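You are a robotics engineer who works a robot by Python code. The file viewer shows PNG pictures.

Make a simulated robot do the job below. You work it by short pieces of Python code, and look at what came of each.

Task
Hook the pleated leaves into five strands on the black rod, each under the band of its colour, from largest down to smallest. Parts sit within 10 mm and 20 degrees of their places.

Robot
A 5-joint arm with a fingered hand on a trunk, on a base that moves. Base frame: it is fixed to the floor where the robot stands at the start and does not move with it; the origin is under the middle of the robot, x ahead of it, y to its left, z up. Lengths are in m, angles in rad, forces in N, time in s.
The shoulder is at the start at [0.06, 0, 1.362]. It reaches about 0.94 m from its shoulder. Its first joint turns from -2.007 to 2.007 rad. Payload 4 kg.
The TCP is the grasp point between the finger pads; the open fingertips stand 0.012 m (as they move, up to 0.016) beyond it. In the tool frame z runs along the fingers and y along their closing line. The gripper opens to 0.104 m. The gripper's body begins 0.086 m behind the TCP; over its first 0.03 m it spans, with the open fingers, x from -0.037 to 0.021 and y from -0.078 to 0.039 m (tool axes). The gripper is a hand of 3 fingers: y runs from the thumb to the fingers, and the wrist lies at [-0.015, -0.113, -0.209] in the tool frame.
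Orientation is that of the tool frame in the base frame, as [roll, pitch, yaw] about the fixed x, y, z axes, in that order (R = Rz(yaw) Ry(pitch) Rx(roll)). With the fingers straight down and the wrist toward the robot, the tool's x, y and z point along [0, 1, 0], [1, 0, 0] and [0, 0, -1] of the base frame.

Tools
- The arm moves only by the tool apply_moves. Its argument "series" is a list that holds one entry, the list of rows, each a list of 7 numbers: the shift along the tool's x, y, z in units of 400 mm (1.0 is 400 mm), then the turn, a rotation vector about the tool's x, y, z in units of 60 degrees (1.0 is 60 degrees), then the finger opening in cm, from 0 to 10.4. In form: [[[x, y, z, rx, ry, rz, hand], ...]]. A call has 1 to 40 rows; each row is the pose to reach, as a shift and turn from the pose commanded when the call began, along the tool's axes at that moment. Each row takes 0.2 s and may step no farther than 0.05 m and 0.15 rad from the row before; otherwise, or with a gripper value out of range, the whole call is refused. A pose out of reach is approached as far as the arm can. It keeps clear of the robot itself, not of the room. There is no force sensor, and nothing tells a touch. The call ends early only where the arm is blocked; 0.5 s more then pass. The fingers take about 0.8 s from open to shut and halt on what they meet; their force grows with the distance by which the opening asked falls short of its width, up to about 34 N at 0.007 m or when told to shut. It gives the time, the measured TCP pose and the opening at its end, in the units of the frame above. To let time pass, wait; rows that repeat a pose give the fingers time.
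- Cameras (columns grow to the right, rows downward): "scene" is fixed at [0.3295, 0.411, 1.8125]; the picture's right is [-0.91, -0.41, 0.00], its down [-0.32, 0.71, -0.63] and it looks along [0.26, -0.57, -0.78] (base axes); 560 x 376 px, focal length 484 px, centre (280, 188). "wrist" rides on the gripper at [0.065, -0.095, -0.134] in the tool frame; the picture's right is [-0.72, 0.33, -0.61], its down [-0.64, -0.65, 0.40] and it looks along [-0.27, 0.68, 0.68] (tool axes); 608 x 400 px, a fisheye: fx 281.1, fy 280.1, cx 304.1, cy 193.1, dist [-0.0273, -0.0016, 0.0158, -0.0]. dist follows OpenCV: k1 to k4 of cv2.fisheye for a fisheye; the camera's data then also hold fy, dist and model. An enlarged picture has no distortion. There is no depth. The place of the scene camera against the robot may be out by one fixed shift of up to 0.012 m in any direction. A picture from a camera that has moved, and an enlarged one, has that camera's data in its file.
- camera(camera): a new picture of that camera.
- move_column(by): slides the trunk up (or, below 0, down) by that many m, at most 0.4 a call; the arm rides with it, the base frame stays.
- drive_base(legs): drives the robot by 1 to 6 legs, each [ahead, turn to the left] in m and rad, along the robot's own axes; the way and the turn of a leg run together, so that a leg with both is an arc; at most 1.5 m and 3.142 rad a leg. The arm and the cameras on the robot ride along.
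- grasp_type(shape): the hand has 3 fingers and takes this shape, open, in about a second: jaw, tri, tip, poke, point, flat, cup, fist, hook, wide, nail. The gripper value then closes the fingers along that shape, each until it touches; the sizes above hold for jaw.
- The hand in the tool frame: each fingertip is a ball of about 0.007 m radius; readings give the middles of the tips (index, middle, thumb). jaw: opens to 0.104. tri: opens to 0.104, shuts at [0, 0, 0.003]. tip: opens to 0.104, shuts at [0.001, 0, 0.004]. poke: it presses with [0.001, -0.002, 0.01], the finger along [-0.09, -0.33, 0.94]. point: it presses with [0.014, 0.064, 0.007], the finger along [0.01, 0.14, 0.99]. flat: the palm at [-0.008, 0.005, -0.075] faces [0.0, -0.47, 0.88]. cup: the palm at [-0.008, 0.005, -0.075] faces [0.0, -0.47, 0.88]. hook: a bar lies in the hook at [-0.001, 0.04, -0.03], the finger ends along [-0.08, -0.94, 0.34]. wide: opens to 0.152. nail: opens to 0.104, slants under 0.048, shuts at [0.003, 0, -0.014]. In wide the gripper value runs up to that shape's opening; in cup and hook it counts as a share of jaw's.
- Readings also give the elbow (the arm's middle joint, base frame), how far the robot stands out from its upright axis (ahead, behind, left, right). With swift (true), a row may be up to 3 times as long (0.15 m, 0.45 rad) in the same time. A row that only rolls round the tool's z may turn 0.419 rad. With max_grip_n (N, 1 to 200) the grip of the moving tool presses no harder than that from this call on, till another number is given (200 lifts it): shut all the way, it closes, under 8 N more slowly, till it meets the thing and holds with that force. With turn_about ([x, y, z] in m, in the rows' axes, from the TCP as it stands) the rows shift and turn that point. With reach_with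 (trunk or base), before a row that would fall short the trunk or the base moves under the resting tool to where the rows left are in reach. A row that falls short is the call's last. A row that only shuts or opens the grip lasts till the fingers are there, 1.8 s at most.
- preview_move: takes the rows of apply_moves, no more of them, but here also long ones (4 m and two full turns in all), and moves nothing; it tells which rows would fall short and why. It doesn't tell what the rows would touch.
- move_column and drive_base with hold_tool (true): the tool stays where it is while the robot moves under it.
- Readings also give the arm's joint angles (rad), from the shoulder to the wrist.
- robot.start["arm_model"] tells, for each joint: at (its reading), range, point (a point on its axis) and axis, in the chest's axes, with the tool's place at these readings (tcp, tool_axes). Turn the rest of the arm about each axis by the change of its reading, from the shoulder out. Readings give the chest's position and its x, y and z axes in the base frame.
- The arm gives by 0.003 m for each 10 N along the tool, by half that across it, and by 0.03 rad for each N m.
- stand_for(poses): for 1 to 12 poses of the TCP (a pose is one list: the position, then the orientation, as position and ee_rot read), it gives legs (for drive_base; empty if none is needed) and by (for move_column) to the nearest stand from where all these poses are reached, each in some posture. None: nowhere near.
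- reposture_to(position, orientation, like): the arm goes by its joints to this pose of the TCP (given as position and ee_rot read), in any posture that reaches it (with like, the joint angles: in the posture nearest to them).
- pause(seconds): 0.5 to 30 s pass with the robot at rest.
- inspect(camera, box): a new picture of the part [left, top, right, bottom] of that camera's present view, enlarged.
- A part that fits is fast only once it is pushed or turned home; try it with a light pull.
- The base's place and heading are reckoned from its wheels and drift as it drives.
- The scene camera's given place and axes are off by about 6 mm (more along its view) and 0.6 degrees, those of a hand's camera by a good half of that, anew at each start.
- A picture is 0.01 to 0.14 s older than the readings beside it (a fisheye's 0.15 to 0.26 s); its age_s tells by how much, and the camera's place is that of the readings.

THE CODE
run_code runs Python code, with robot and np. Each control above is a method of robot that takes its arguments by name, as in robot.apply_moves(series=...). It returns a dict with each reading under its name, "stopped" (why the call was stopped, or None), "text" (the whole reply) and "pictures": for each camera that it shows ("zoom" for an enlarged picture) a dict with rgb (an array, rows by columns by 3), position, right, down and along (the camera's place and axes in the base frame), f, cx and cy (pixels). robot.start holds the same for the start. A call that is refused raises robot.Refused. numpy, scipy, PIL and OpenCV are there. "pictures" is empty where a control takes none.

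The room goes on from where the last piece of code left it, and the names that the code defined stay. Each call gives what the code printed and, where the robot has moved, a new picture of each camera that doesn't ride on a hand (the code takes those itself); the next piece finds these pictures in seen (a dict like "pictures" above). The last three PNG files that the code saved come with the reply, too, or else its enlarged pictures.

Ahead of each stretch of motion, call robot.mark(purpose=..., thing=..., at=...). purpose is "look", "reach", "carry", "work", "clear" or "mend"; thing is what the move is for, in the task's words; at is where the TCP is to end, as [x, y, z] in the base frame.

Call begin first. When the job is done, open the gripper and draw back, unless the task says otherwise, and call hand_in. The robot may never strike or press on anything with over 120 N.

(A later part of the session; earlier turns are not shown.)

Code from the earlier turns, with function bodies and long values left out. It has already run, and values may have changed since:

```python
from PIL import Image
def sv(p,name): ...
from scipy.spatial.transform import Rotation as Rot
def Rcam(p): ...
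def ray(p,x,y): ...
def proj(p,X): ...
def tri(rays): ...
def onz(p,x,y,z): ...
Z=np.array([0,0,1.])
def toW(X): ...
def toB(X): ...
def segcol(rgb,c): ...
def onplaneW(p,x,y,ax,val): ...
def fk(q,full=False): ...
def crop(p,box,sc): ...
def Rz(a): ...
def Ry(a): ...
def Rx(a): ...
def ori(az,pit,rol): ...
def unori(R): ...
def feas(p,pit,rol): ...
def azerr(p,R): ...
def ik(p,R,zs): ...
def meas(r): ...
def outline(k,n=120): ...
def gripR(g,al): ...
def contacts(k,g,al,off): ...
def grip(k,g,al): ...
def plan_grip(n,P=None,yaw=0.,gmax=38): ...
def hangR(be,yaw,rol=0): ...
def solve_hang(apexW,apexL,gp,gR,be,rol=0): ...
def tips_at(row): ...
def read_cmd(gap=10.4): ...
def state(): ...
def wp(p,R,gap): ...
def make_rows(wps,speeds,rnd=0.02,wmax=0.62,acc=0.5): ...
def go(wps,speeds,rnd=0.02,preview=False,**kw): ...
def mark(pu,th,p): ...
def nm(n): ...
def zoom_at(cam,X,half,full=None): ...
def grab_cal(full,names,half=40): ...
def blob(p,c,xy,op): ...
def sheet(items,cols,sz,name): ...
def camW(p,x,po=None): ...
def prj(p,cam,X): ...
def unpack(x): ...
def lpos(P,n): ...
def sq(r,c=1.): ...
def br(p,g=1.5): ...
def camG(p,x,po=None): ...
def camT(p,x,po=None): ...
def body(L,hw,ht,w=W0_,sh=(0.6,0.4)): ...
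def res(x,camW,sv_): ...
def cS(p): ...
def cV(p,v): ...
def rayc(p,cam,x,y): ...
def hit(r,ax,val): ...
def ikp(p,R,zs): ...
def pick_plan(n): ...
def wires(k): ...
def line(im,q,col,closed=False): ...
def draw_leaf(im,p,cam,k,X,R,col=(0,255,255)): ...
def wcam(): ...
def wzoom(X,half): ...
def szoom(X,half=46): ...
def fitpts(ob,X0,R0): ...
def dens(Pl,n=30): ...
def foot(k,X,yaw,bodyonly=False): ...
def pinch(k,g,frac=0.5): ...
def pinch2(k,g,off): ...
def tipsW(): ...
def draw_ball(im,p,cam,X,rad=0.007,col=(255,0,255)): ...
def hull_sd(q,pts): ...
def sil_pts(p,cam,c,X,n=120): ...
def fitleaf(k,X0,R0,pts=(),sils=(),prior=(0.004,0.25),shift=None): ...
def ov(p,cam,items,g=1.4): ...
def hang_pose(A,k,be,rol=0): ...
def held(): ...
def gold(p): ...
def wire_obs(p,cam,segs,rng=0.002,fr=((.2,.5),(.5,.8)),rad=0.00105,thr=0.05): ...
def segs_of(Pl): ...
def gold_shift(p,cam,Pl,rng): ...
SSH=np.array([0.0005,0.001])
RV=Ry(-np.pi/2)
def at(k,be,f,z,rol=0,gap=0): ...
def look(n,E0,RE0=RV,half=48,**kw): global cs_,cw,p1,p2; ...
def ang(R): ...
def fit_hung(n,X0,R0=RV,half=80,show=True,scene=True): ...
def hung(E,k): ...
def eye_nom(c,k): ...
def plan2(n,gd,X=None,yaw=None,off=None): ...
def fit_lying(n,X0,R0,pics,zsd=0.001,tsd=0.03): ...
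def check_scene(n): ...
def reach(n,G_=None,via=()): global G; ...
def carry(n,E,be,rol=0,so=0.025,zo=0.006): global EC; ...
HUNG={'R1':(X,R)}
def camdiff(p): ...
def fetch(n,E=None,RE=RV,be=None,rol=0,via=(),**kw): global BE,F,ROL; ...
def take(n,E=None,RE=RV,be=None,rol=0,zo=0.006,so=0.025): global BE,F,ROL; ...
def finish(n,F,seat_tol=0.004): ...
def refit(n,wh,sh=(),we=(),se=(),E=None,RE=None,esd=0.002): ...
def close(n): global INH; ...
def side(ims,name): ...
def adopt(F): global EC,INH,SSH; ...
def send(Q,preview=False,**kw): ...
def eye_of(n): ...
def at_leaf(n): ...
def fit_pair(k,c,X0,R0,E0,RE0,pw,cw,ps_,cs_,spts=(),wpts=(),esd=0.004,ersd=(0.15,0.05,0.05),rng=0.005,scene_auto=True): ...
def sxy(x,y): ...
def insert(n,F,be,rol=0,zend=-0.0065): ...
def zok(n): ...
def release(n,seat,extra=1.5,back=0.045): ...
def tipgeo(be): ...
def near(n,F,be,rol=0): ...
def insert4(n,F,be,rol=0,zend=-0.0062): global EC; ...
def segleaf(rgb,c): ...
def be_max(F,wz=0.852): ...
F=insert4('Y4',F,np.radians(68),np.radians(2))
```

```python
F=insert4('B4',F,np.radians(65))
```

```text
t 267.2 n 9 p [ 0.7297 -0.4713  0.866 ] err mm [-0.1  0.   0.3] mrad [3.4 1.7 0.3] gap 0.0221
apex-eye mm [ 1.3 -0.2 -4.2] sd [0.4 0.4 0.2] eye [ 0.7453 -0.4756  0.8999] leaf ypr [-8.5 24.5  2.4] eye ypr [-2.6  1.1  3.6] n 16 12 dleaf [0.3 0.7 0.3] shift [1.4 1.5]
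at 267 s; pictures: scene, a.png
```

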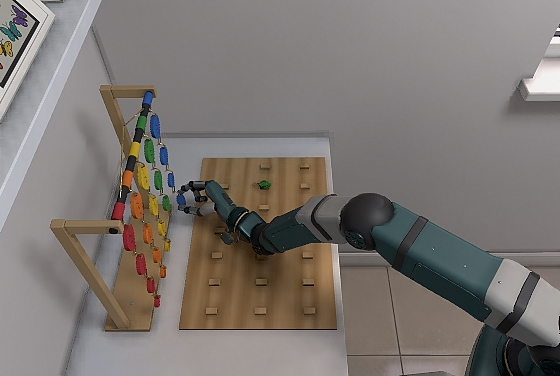

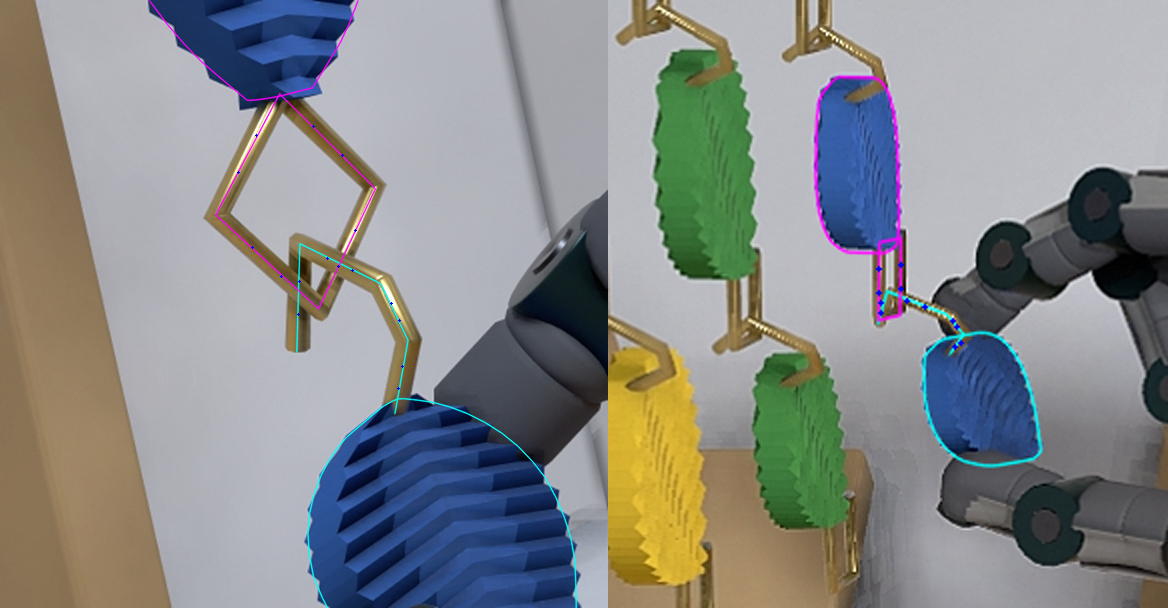

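```python
finish('B4',F)
if zok('B4'): fetch('G4',*eye_of('G4'),be=np.radians(68),zo=0.0068,so=0.016);print(np.degrees(be_max(F)))
```

```text
t 269.5 n 5 p [ 0.6838 -0.4677  0.8738] err mm [-1.1 -0.2  0.1] mrad [ 2.6  2.1 -3.4] gap 0.0402
B4 hangs at [ 0.7487 -0.4806  0.8592] d [ 3.3 -5.   1.4] ypr [ 0.2 -6.5 -1.6]
from nominal place [ 4.4 -2.9  2.9]
G4 scene: off its place by [ 0.3  0.4 -0. ] yaw 1.2
t 273.0 n 15 p [ 0.5306 -0.5724  0.8038] err mm [-2.   0.2  0.6] mrad [ 0.9 -0.2 -5.2] gap 0.0411
G4 wrist: off by [ 0.4 -0.7 -0.6] yaw 1.1 tips z [0.8001 0.8004]
t 274.5 n 1 p [ 0.5306 -0.5724  0.8036] err mm [-2.   0.2  0.4] mrad [ 0.9 -0.2 -5.2] gap 0.0237
gap 0.0237 expected 0.0258
t 277.8 n 14 p [ 0.7107 -0.408   0.8776] err mm [ 0.4 -0.4  1.8] mrad [-0.2 -1.2  0.6] gap 0.0233
apex-eye mm [-16.5  -0.5   4.5] sd [0.4 0.4 0.2] eye [ 0.7447 -0.4093  0.9033] leaf ypr [-2.2 23.9  0.7] eye ypr [ 0.8  2.8 -0.9] n 15 10 dleaf [-0.4 -0.6 -0.6] shift [1.8 2.6]
68.75955860767586
at 278 s; pictures: scene, c.png, b.png, a.png
```

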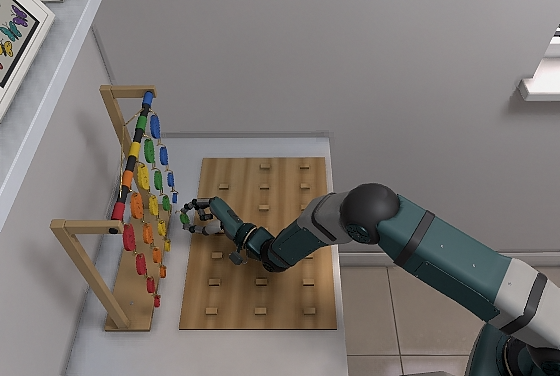

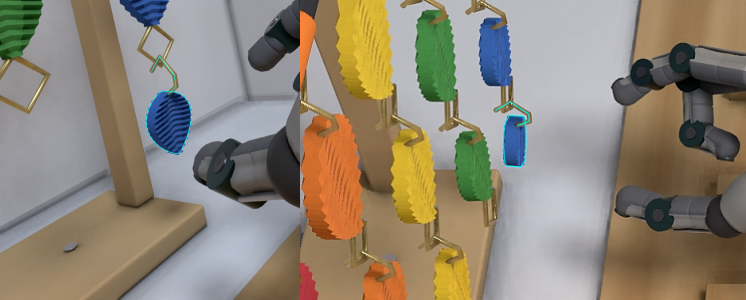

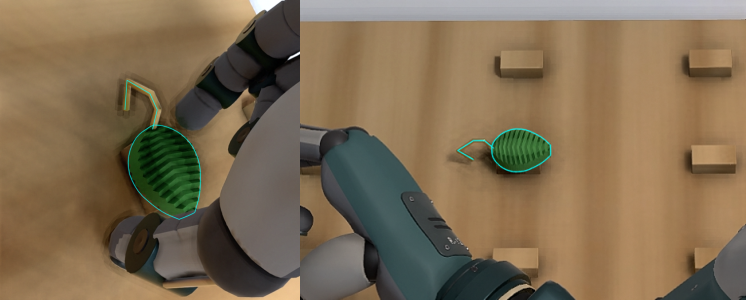

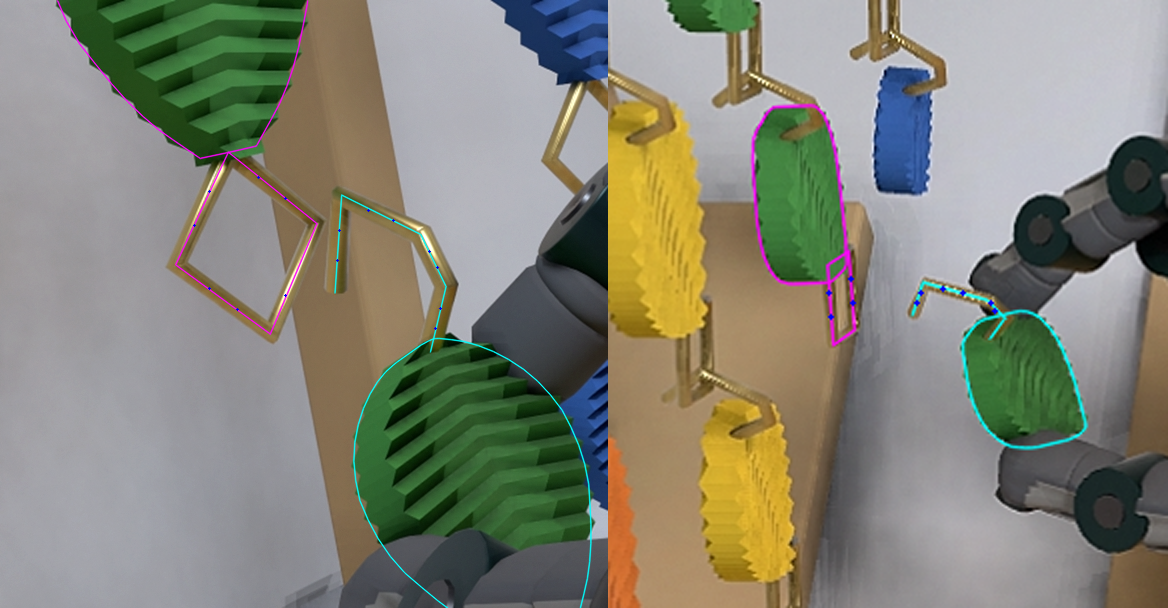

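```python
F=insert4('G4',F,np.radians(67.5))
```

```text
t 280.2 n 10 p [ 0.7268 -0.408   0.8661] err mm [-1.6 -0.2  0.9] mrad [-1.2  2.2  1. ] gap 0.0234
apex-eye mm [ 1.1 -1.8 -3.4] sd [0.5 0.4 0.2] eye [ 0.7442 -0.4097  0.9002] leaf ypr [-0.6 23.1  2.5] eye ypr [ 0.   2.8 -0.4] n 14 8 dleaf [ 1.5 -1.   0.3] shift [1.  1.3]
at 280 s; pictures: scene, a.png
```

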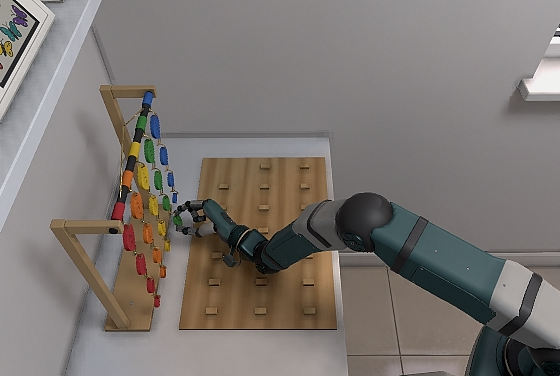

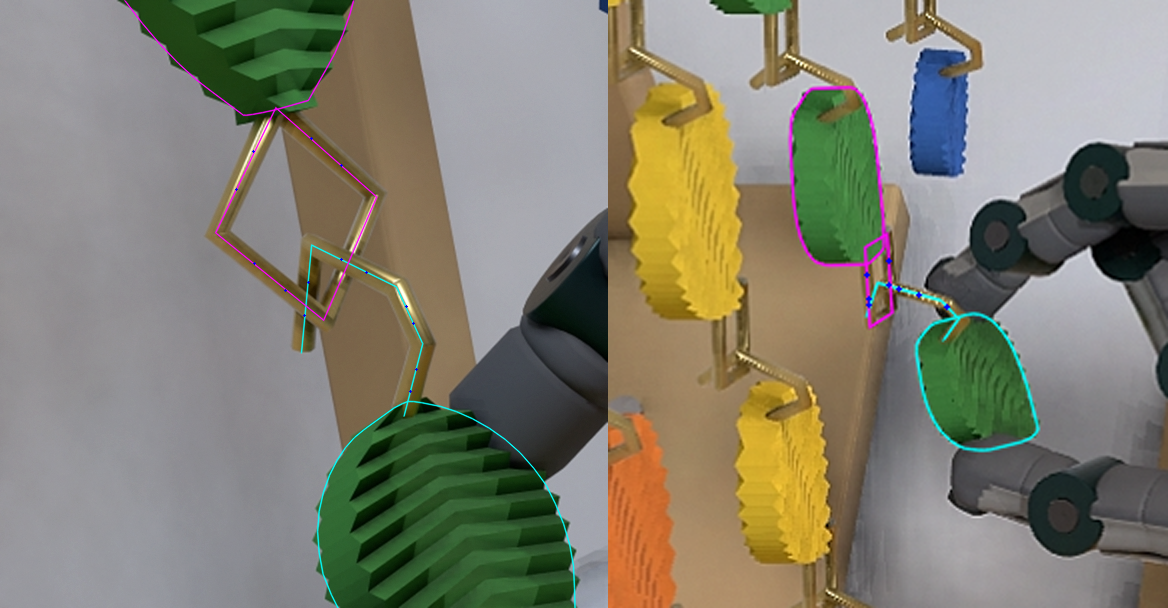

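```python
finish('G4',F,seat_tol=0.003);zok('G4')
s_=state();s_[:3]=[0.55,-0.36,0.99];s_[3]-=0.12;s_[5]=9.0
mark('clear','pleated leaves on the rod',s_)
print(go([s_],0.18,preview=True));r=go([s_],0.18)
Wc=robot.camera(camera='wrist')['pictures']['wrist'];Image.fromarray(br(Wc,1.2)).resize((1216,800),Image.BICUBIC).save('a.png')
p2=robot.inspect(camera='scene',box=[60,80,240,330])['pictures']['zoom'];sv(p2,'b.png')
```

```text
t 280.7 n 1 p [ 0.7272 -0.4072  0.865 ] err mm [-0.1 -1.2  2.5] mrad [-1.2  2.2 -0.2] gap 0.0234
t 282.9 n 5 p [ 0.6813 -0.4024  0.8716] err mm [-1.1 -0.3  1.1] mrad [-0.3 -2.5 -0.6] gap 0.0421
G4 hangs at [ 0.7443 -0.4109  0.8597] d [ 0.1 -1.2  1.7] ypr [ 1.  -2.9 -0.4]
from nominal place [-0.3 -1.7  2.6]
every row is in reach
t 284.8 n 7 p [ 0.5483 -0.3594  0.9912] err mm [-1.7  0.6  1.2] mrad [-0.2 -0.4  0.2] gap 0.0904
at 285 s; pictures: scene, c.png, a.png, b.png
```

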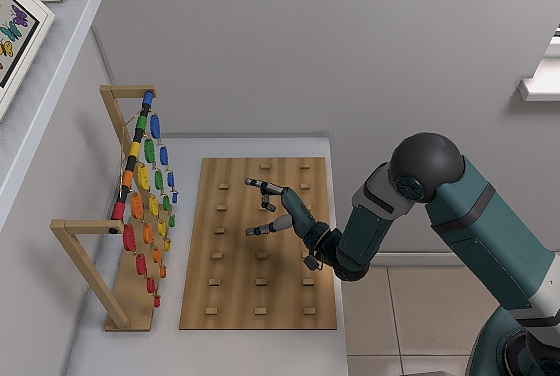

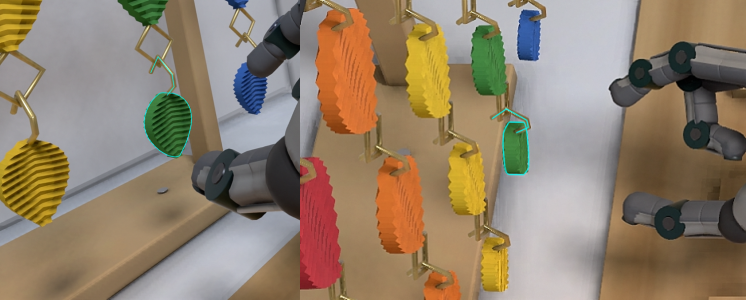

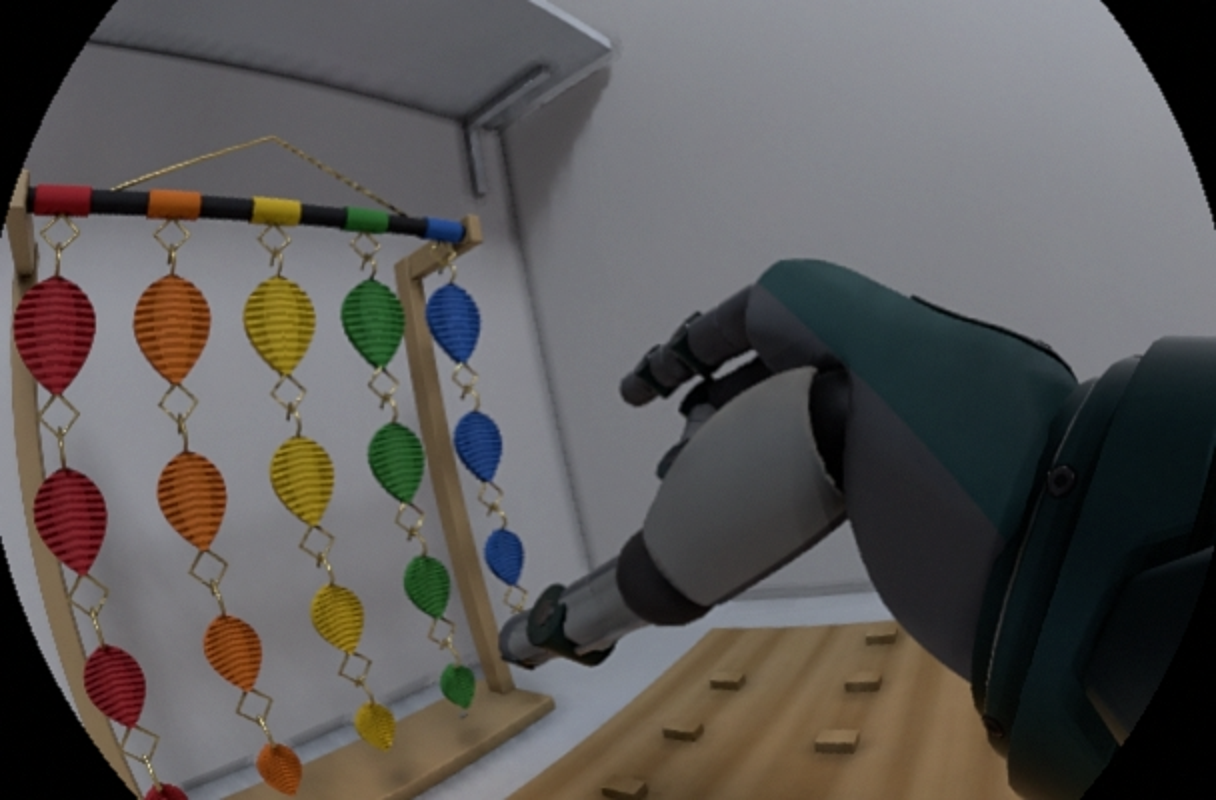

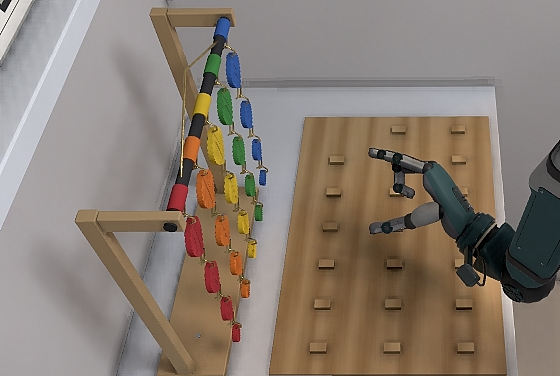

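```python
import io,contextlib
for c in 'ROYGB':
    o=[]
    for k in (1,2,3,4):
        n=c+str(k);Xn=hung(eye_nom(c,k),k)+0.0015*Z
        try:
            with contextlib.redirect_stdout(io.StringIO()):
                if n in ('R4','B4'):
                    p=szoom(Xn);cam=cS(p);cam=(cam[0]-cam[1][:,:2]@SSH,cam[1]);X,R=fit_lying(n,*HUNG[n],[(p,cam,1.)],zsd=0.0005,tsd=0.15)
                else: X,R,_=fit_hung(n,*HUNG[n],half=40)
            o.append('%s %.1fmm %.0fdeg'%(n,np.linalg.norm(X-Xn)*1e3,np.degrees(Rot.from_matrix(R@RV.T).magnitude())))
        except Exception as e: o.append(n+' '+repr(e)[:60])
    print(' | '.join(o))
p=robot.inspect(camera='wrist',box=[15,95,270,400])['pictures']['zoom'];Image.fromarray(br(p,1.3)).save('a.png')
p=robot.inspect(camera='scene',box=[110,190,215,315])['pictures']['zoom'];sv(p,'b.png')
```

```text
R1 1.9mm 4deg | R2 3.2mm 5deg | R3 2.7mm 5deg | R4 4.5mm 9deg
O1 1.6mm 1deg | O2 1.7mm 1deg | O3 2.5mm 2deg | O4 3.3mm 3deg
Y1 0.7mm 1deg | Y2 1.9mm 1deg | Y3 2.6mm 1deg | Y4 4.6mm 5deg
G1 1.0mm 1deg | G2 0.5mm 1deg | G3 1.4mm 1deg | G4 2.7mm 3deg
B1 1.4mm 1deg | B2 2.3mm 1deg | B3 3.5mm 1deg | B4 7.3mm 7deg
at 285 s; pictures: a.png, b.png
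```

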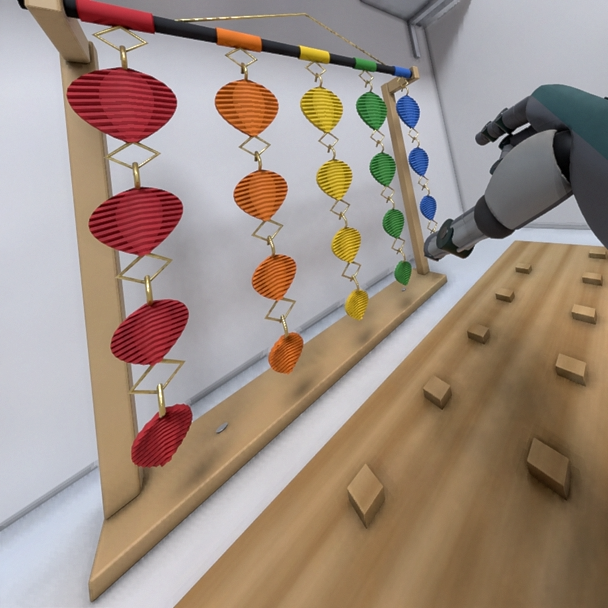

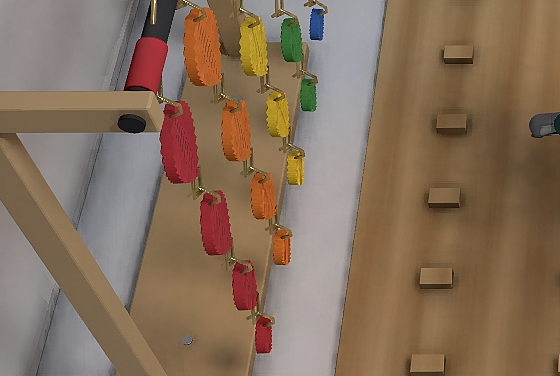

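Request:
hand_in()

```text
Handed in.
```

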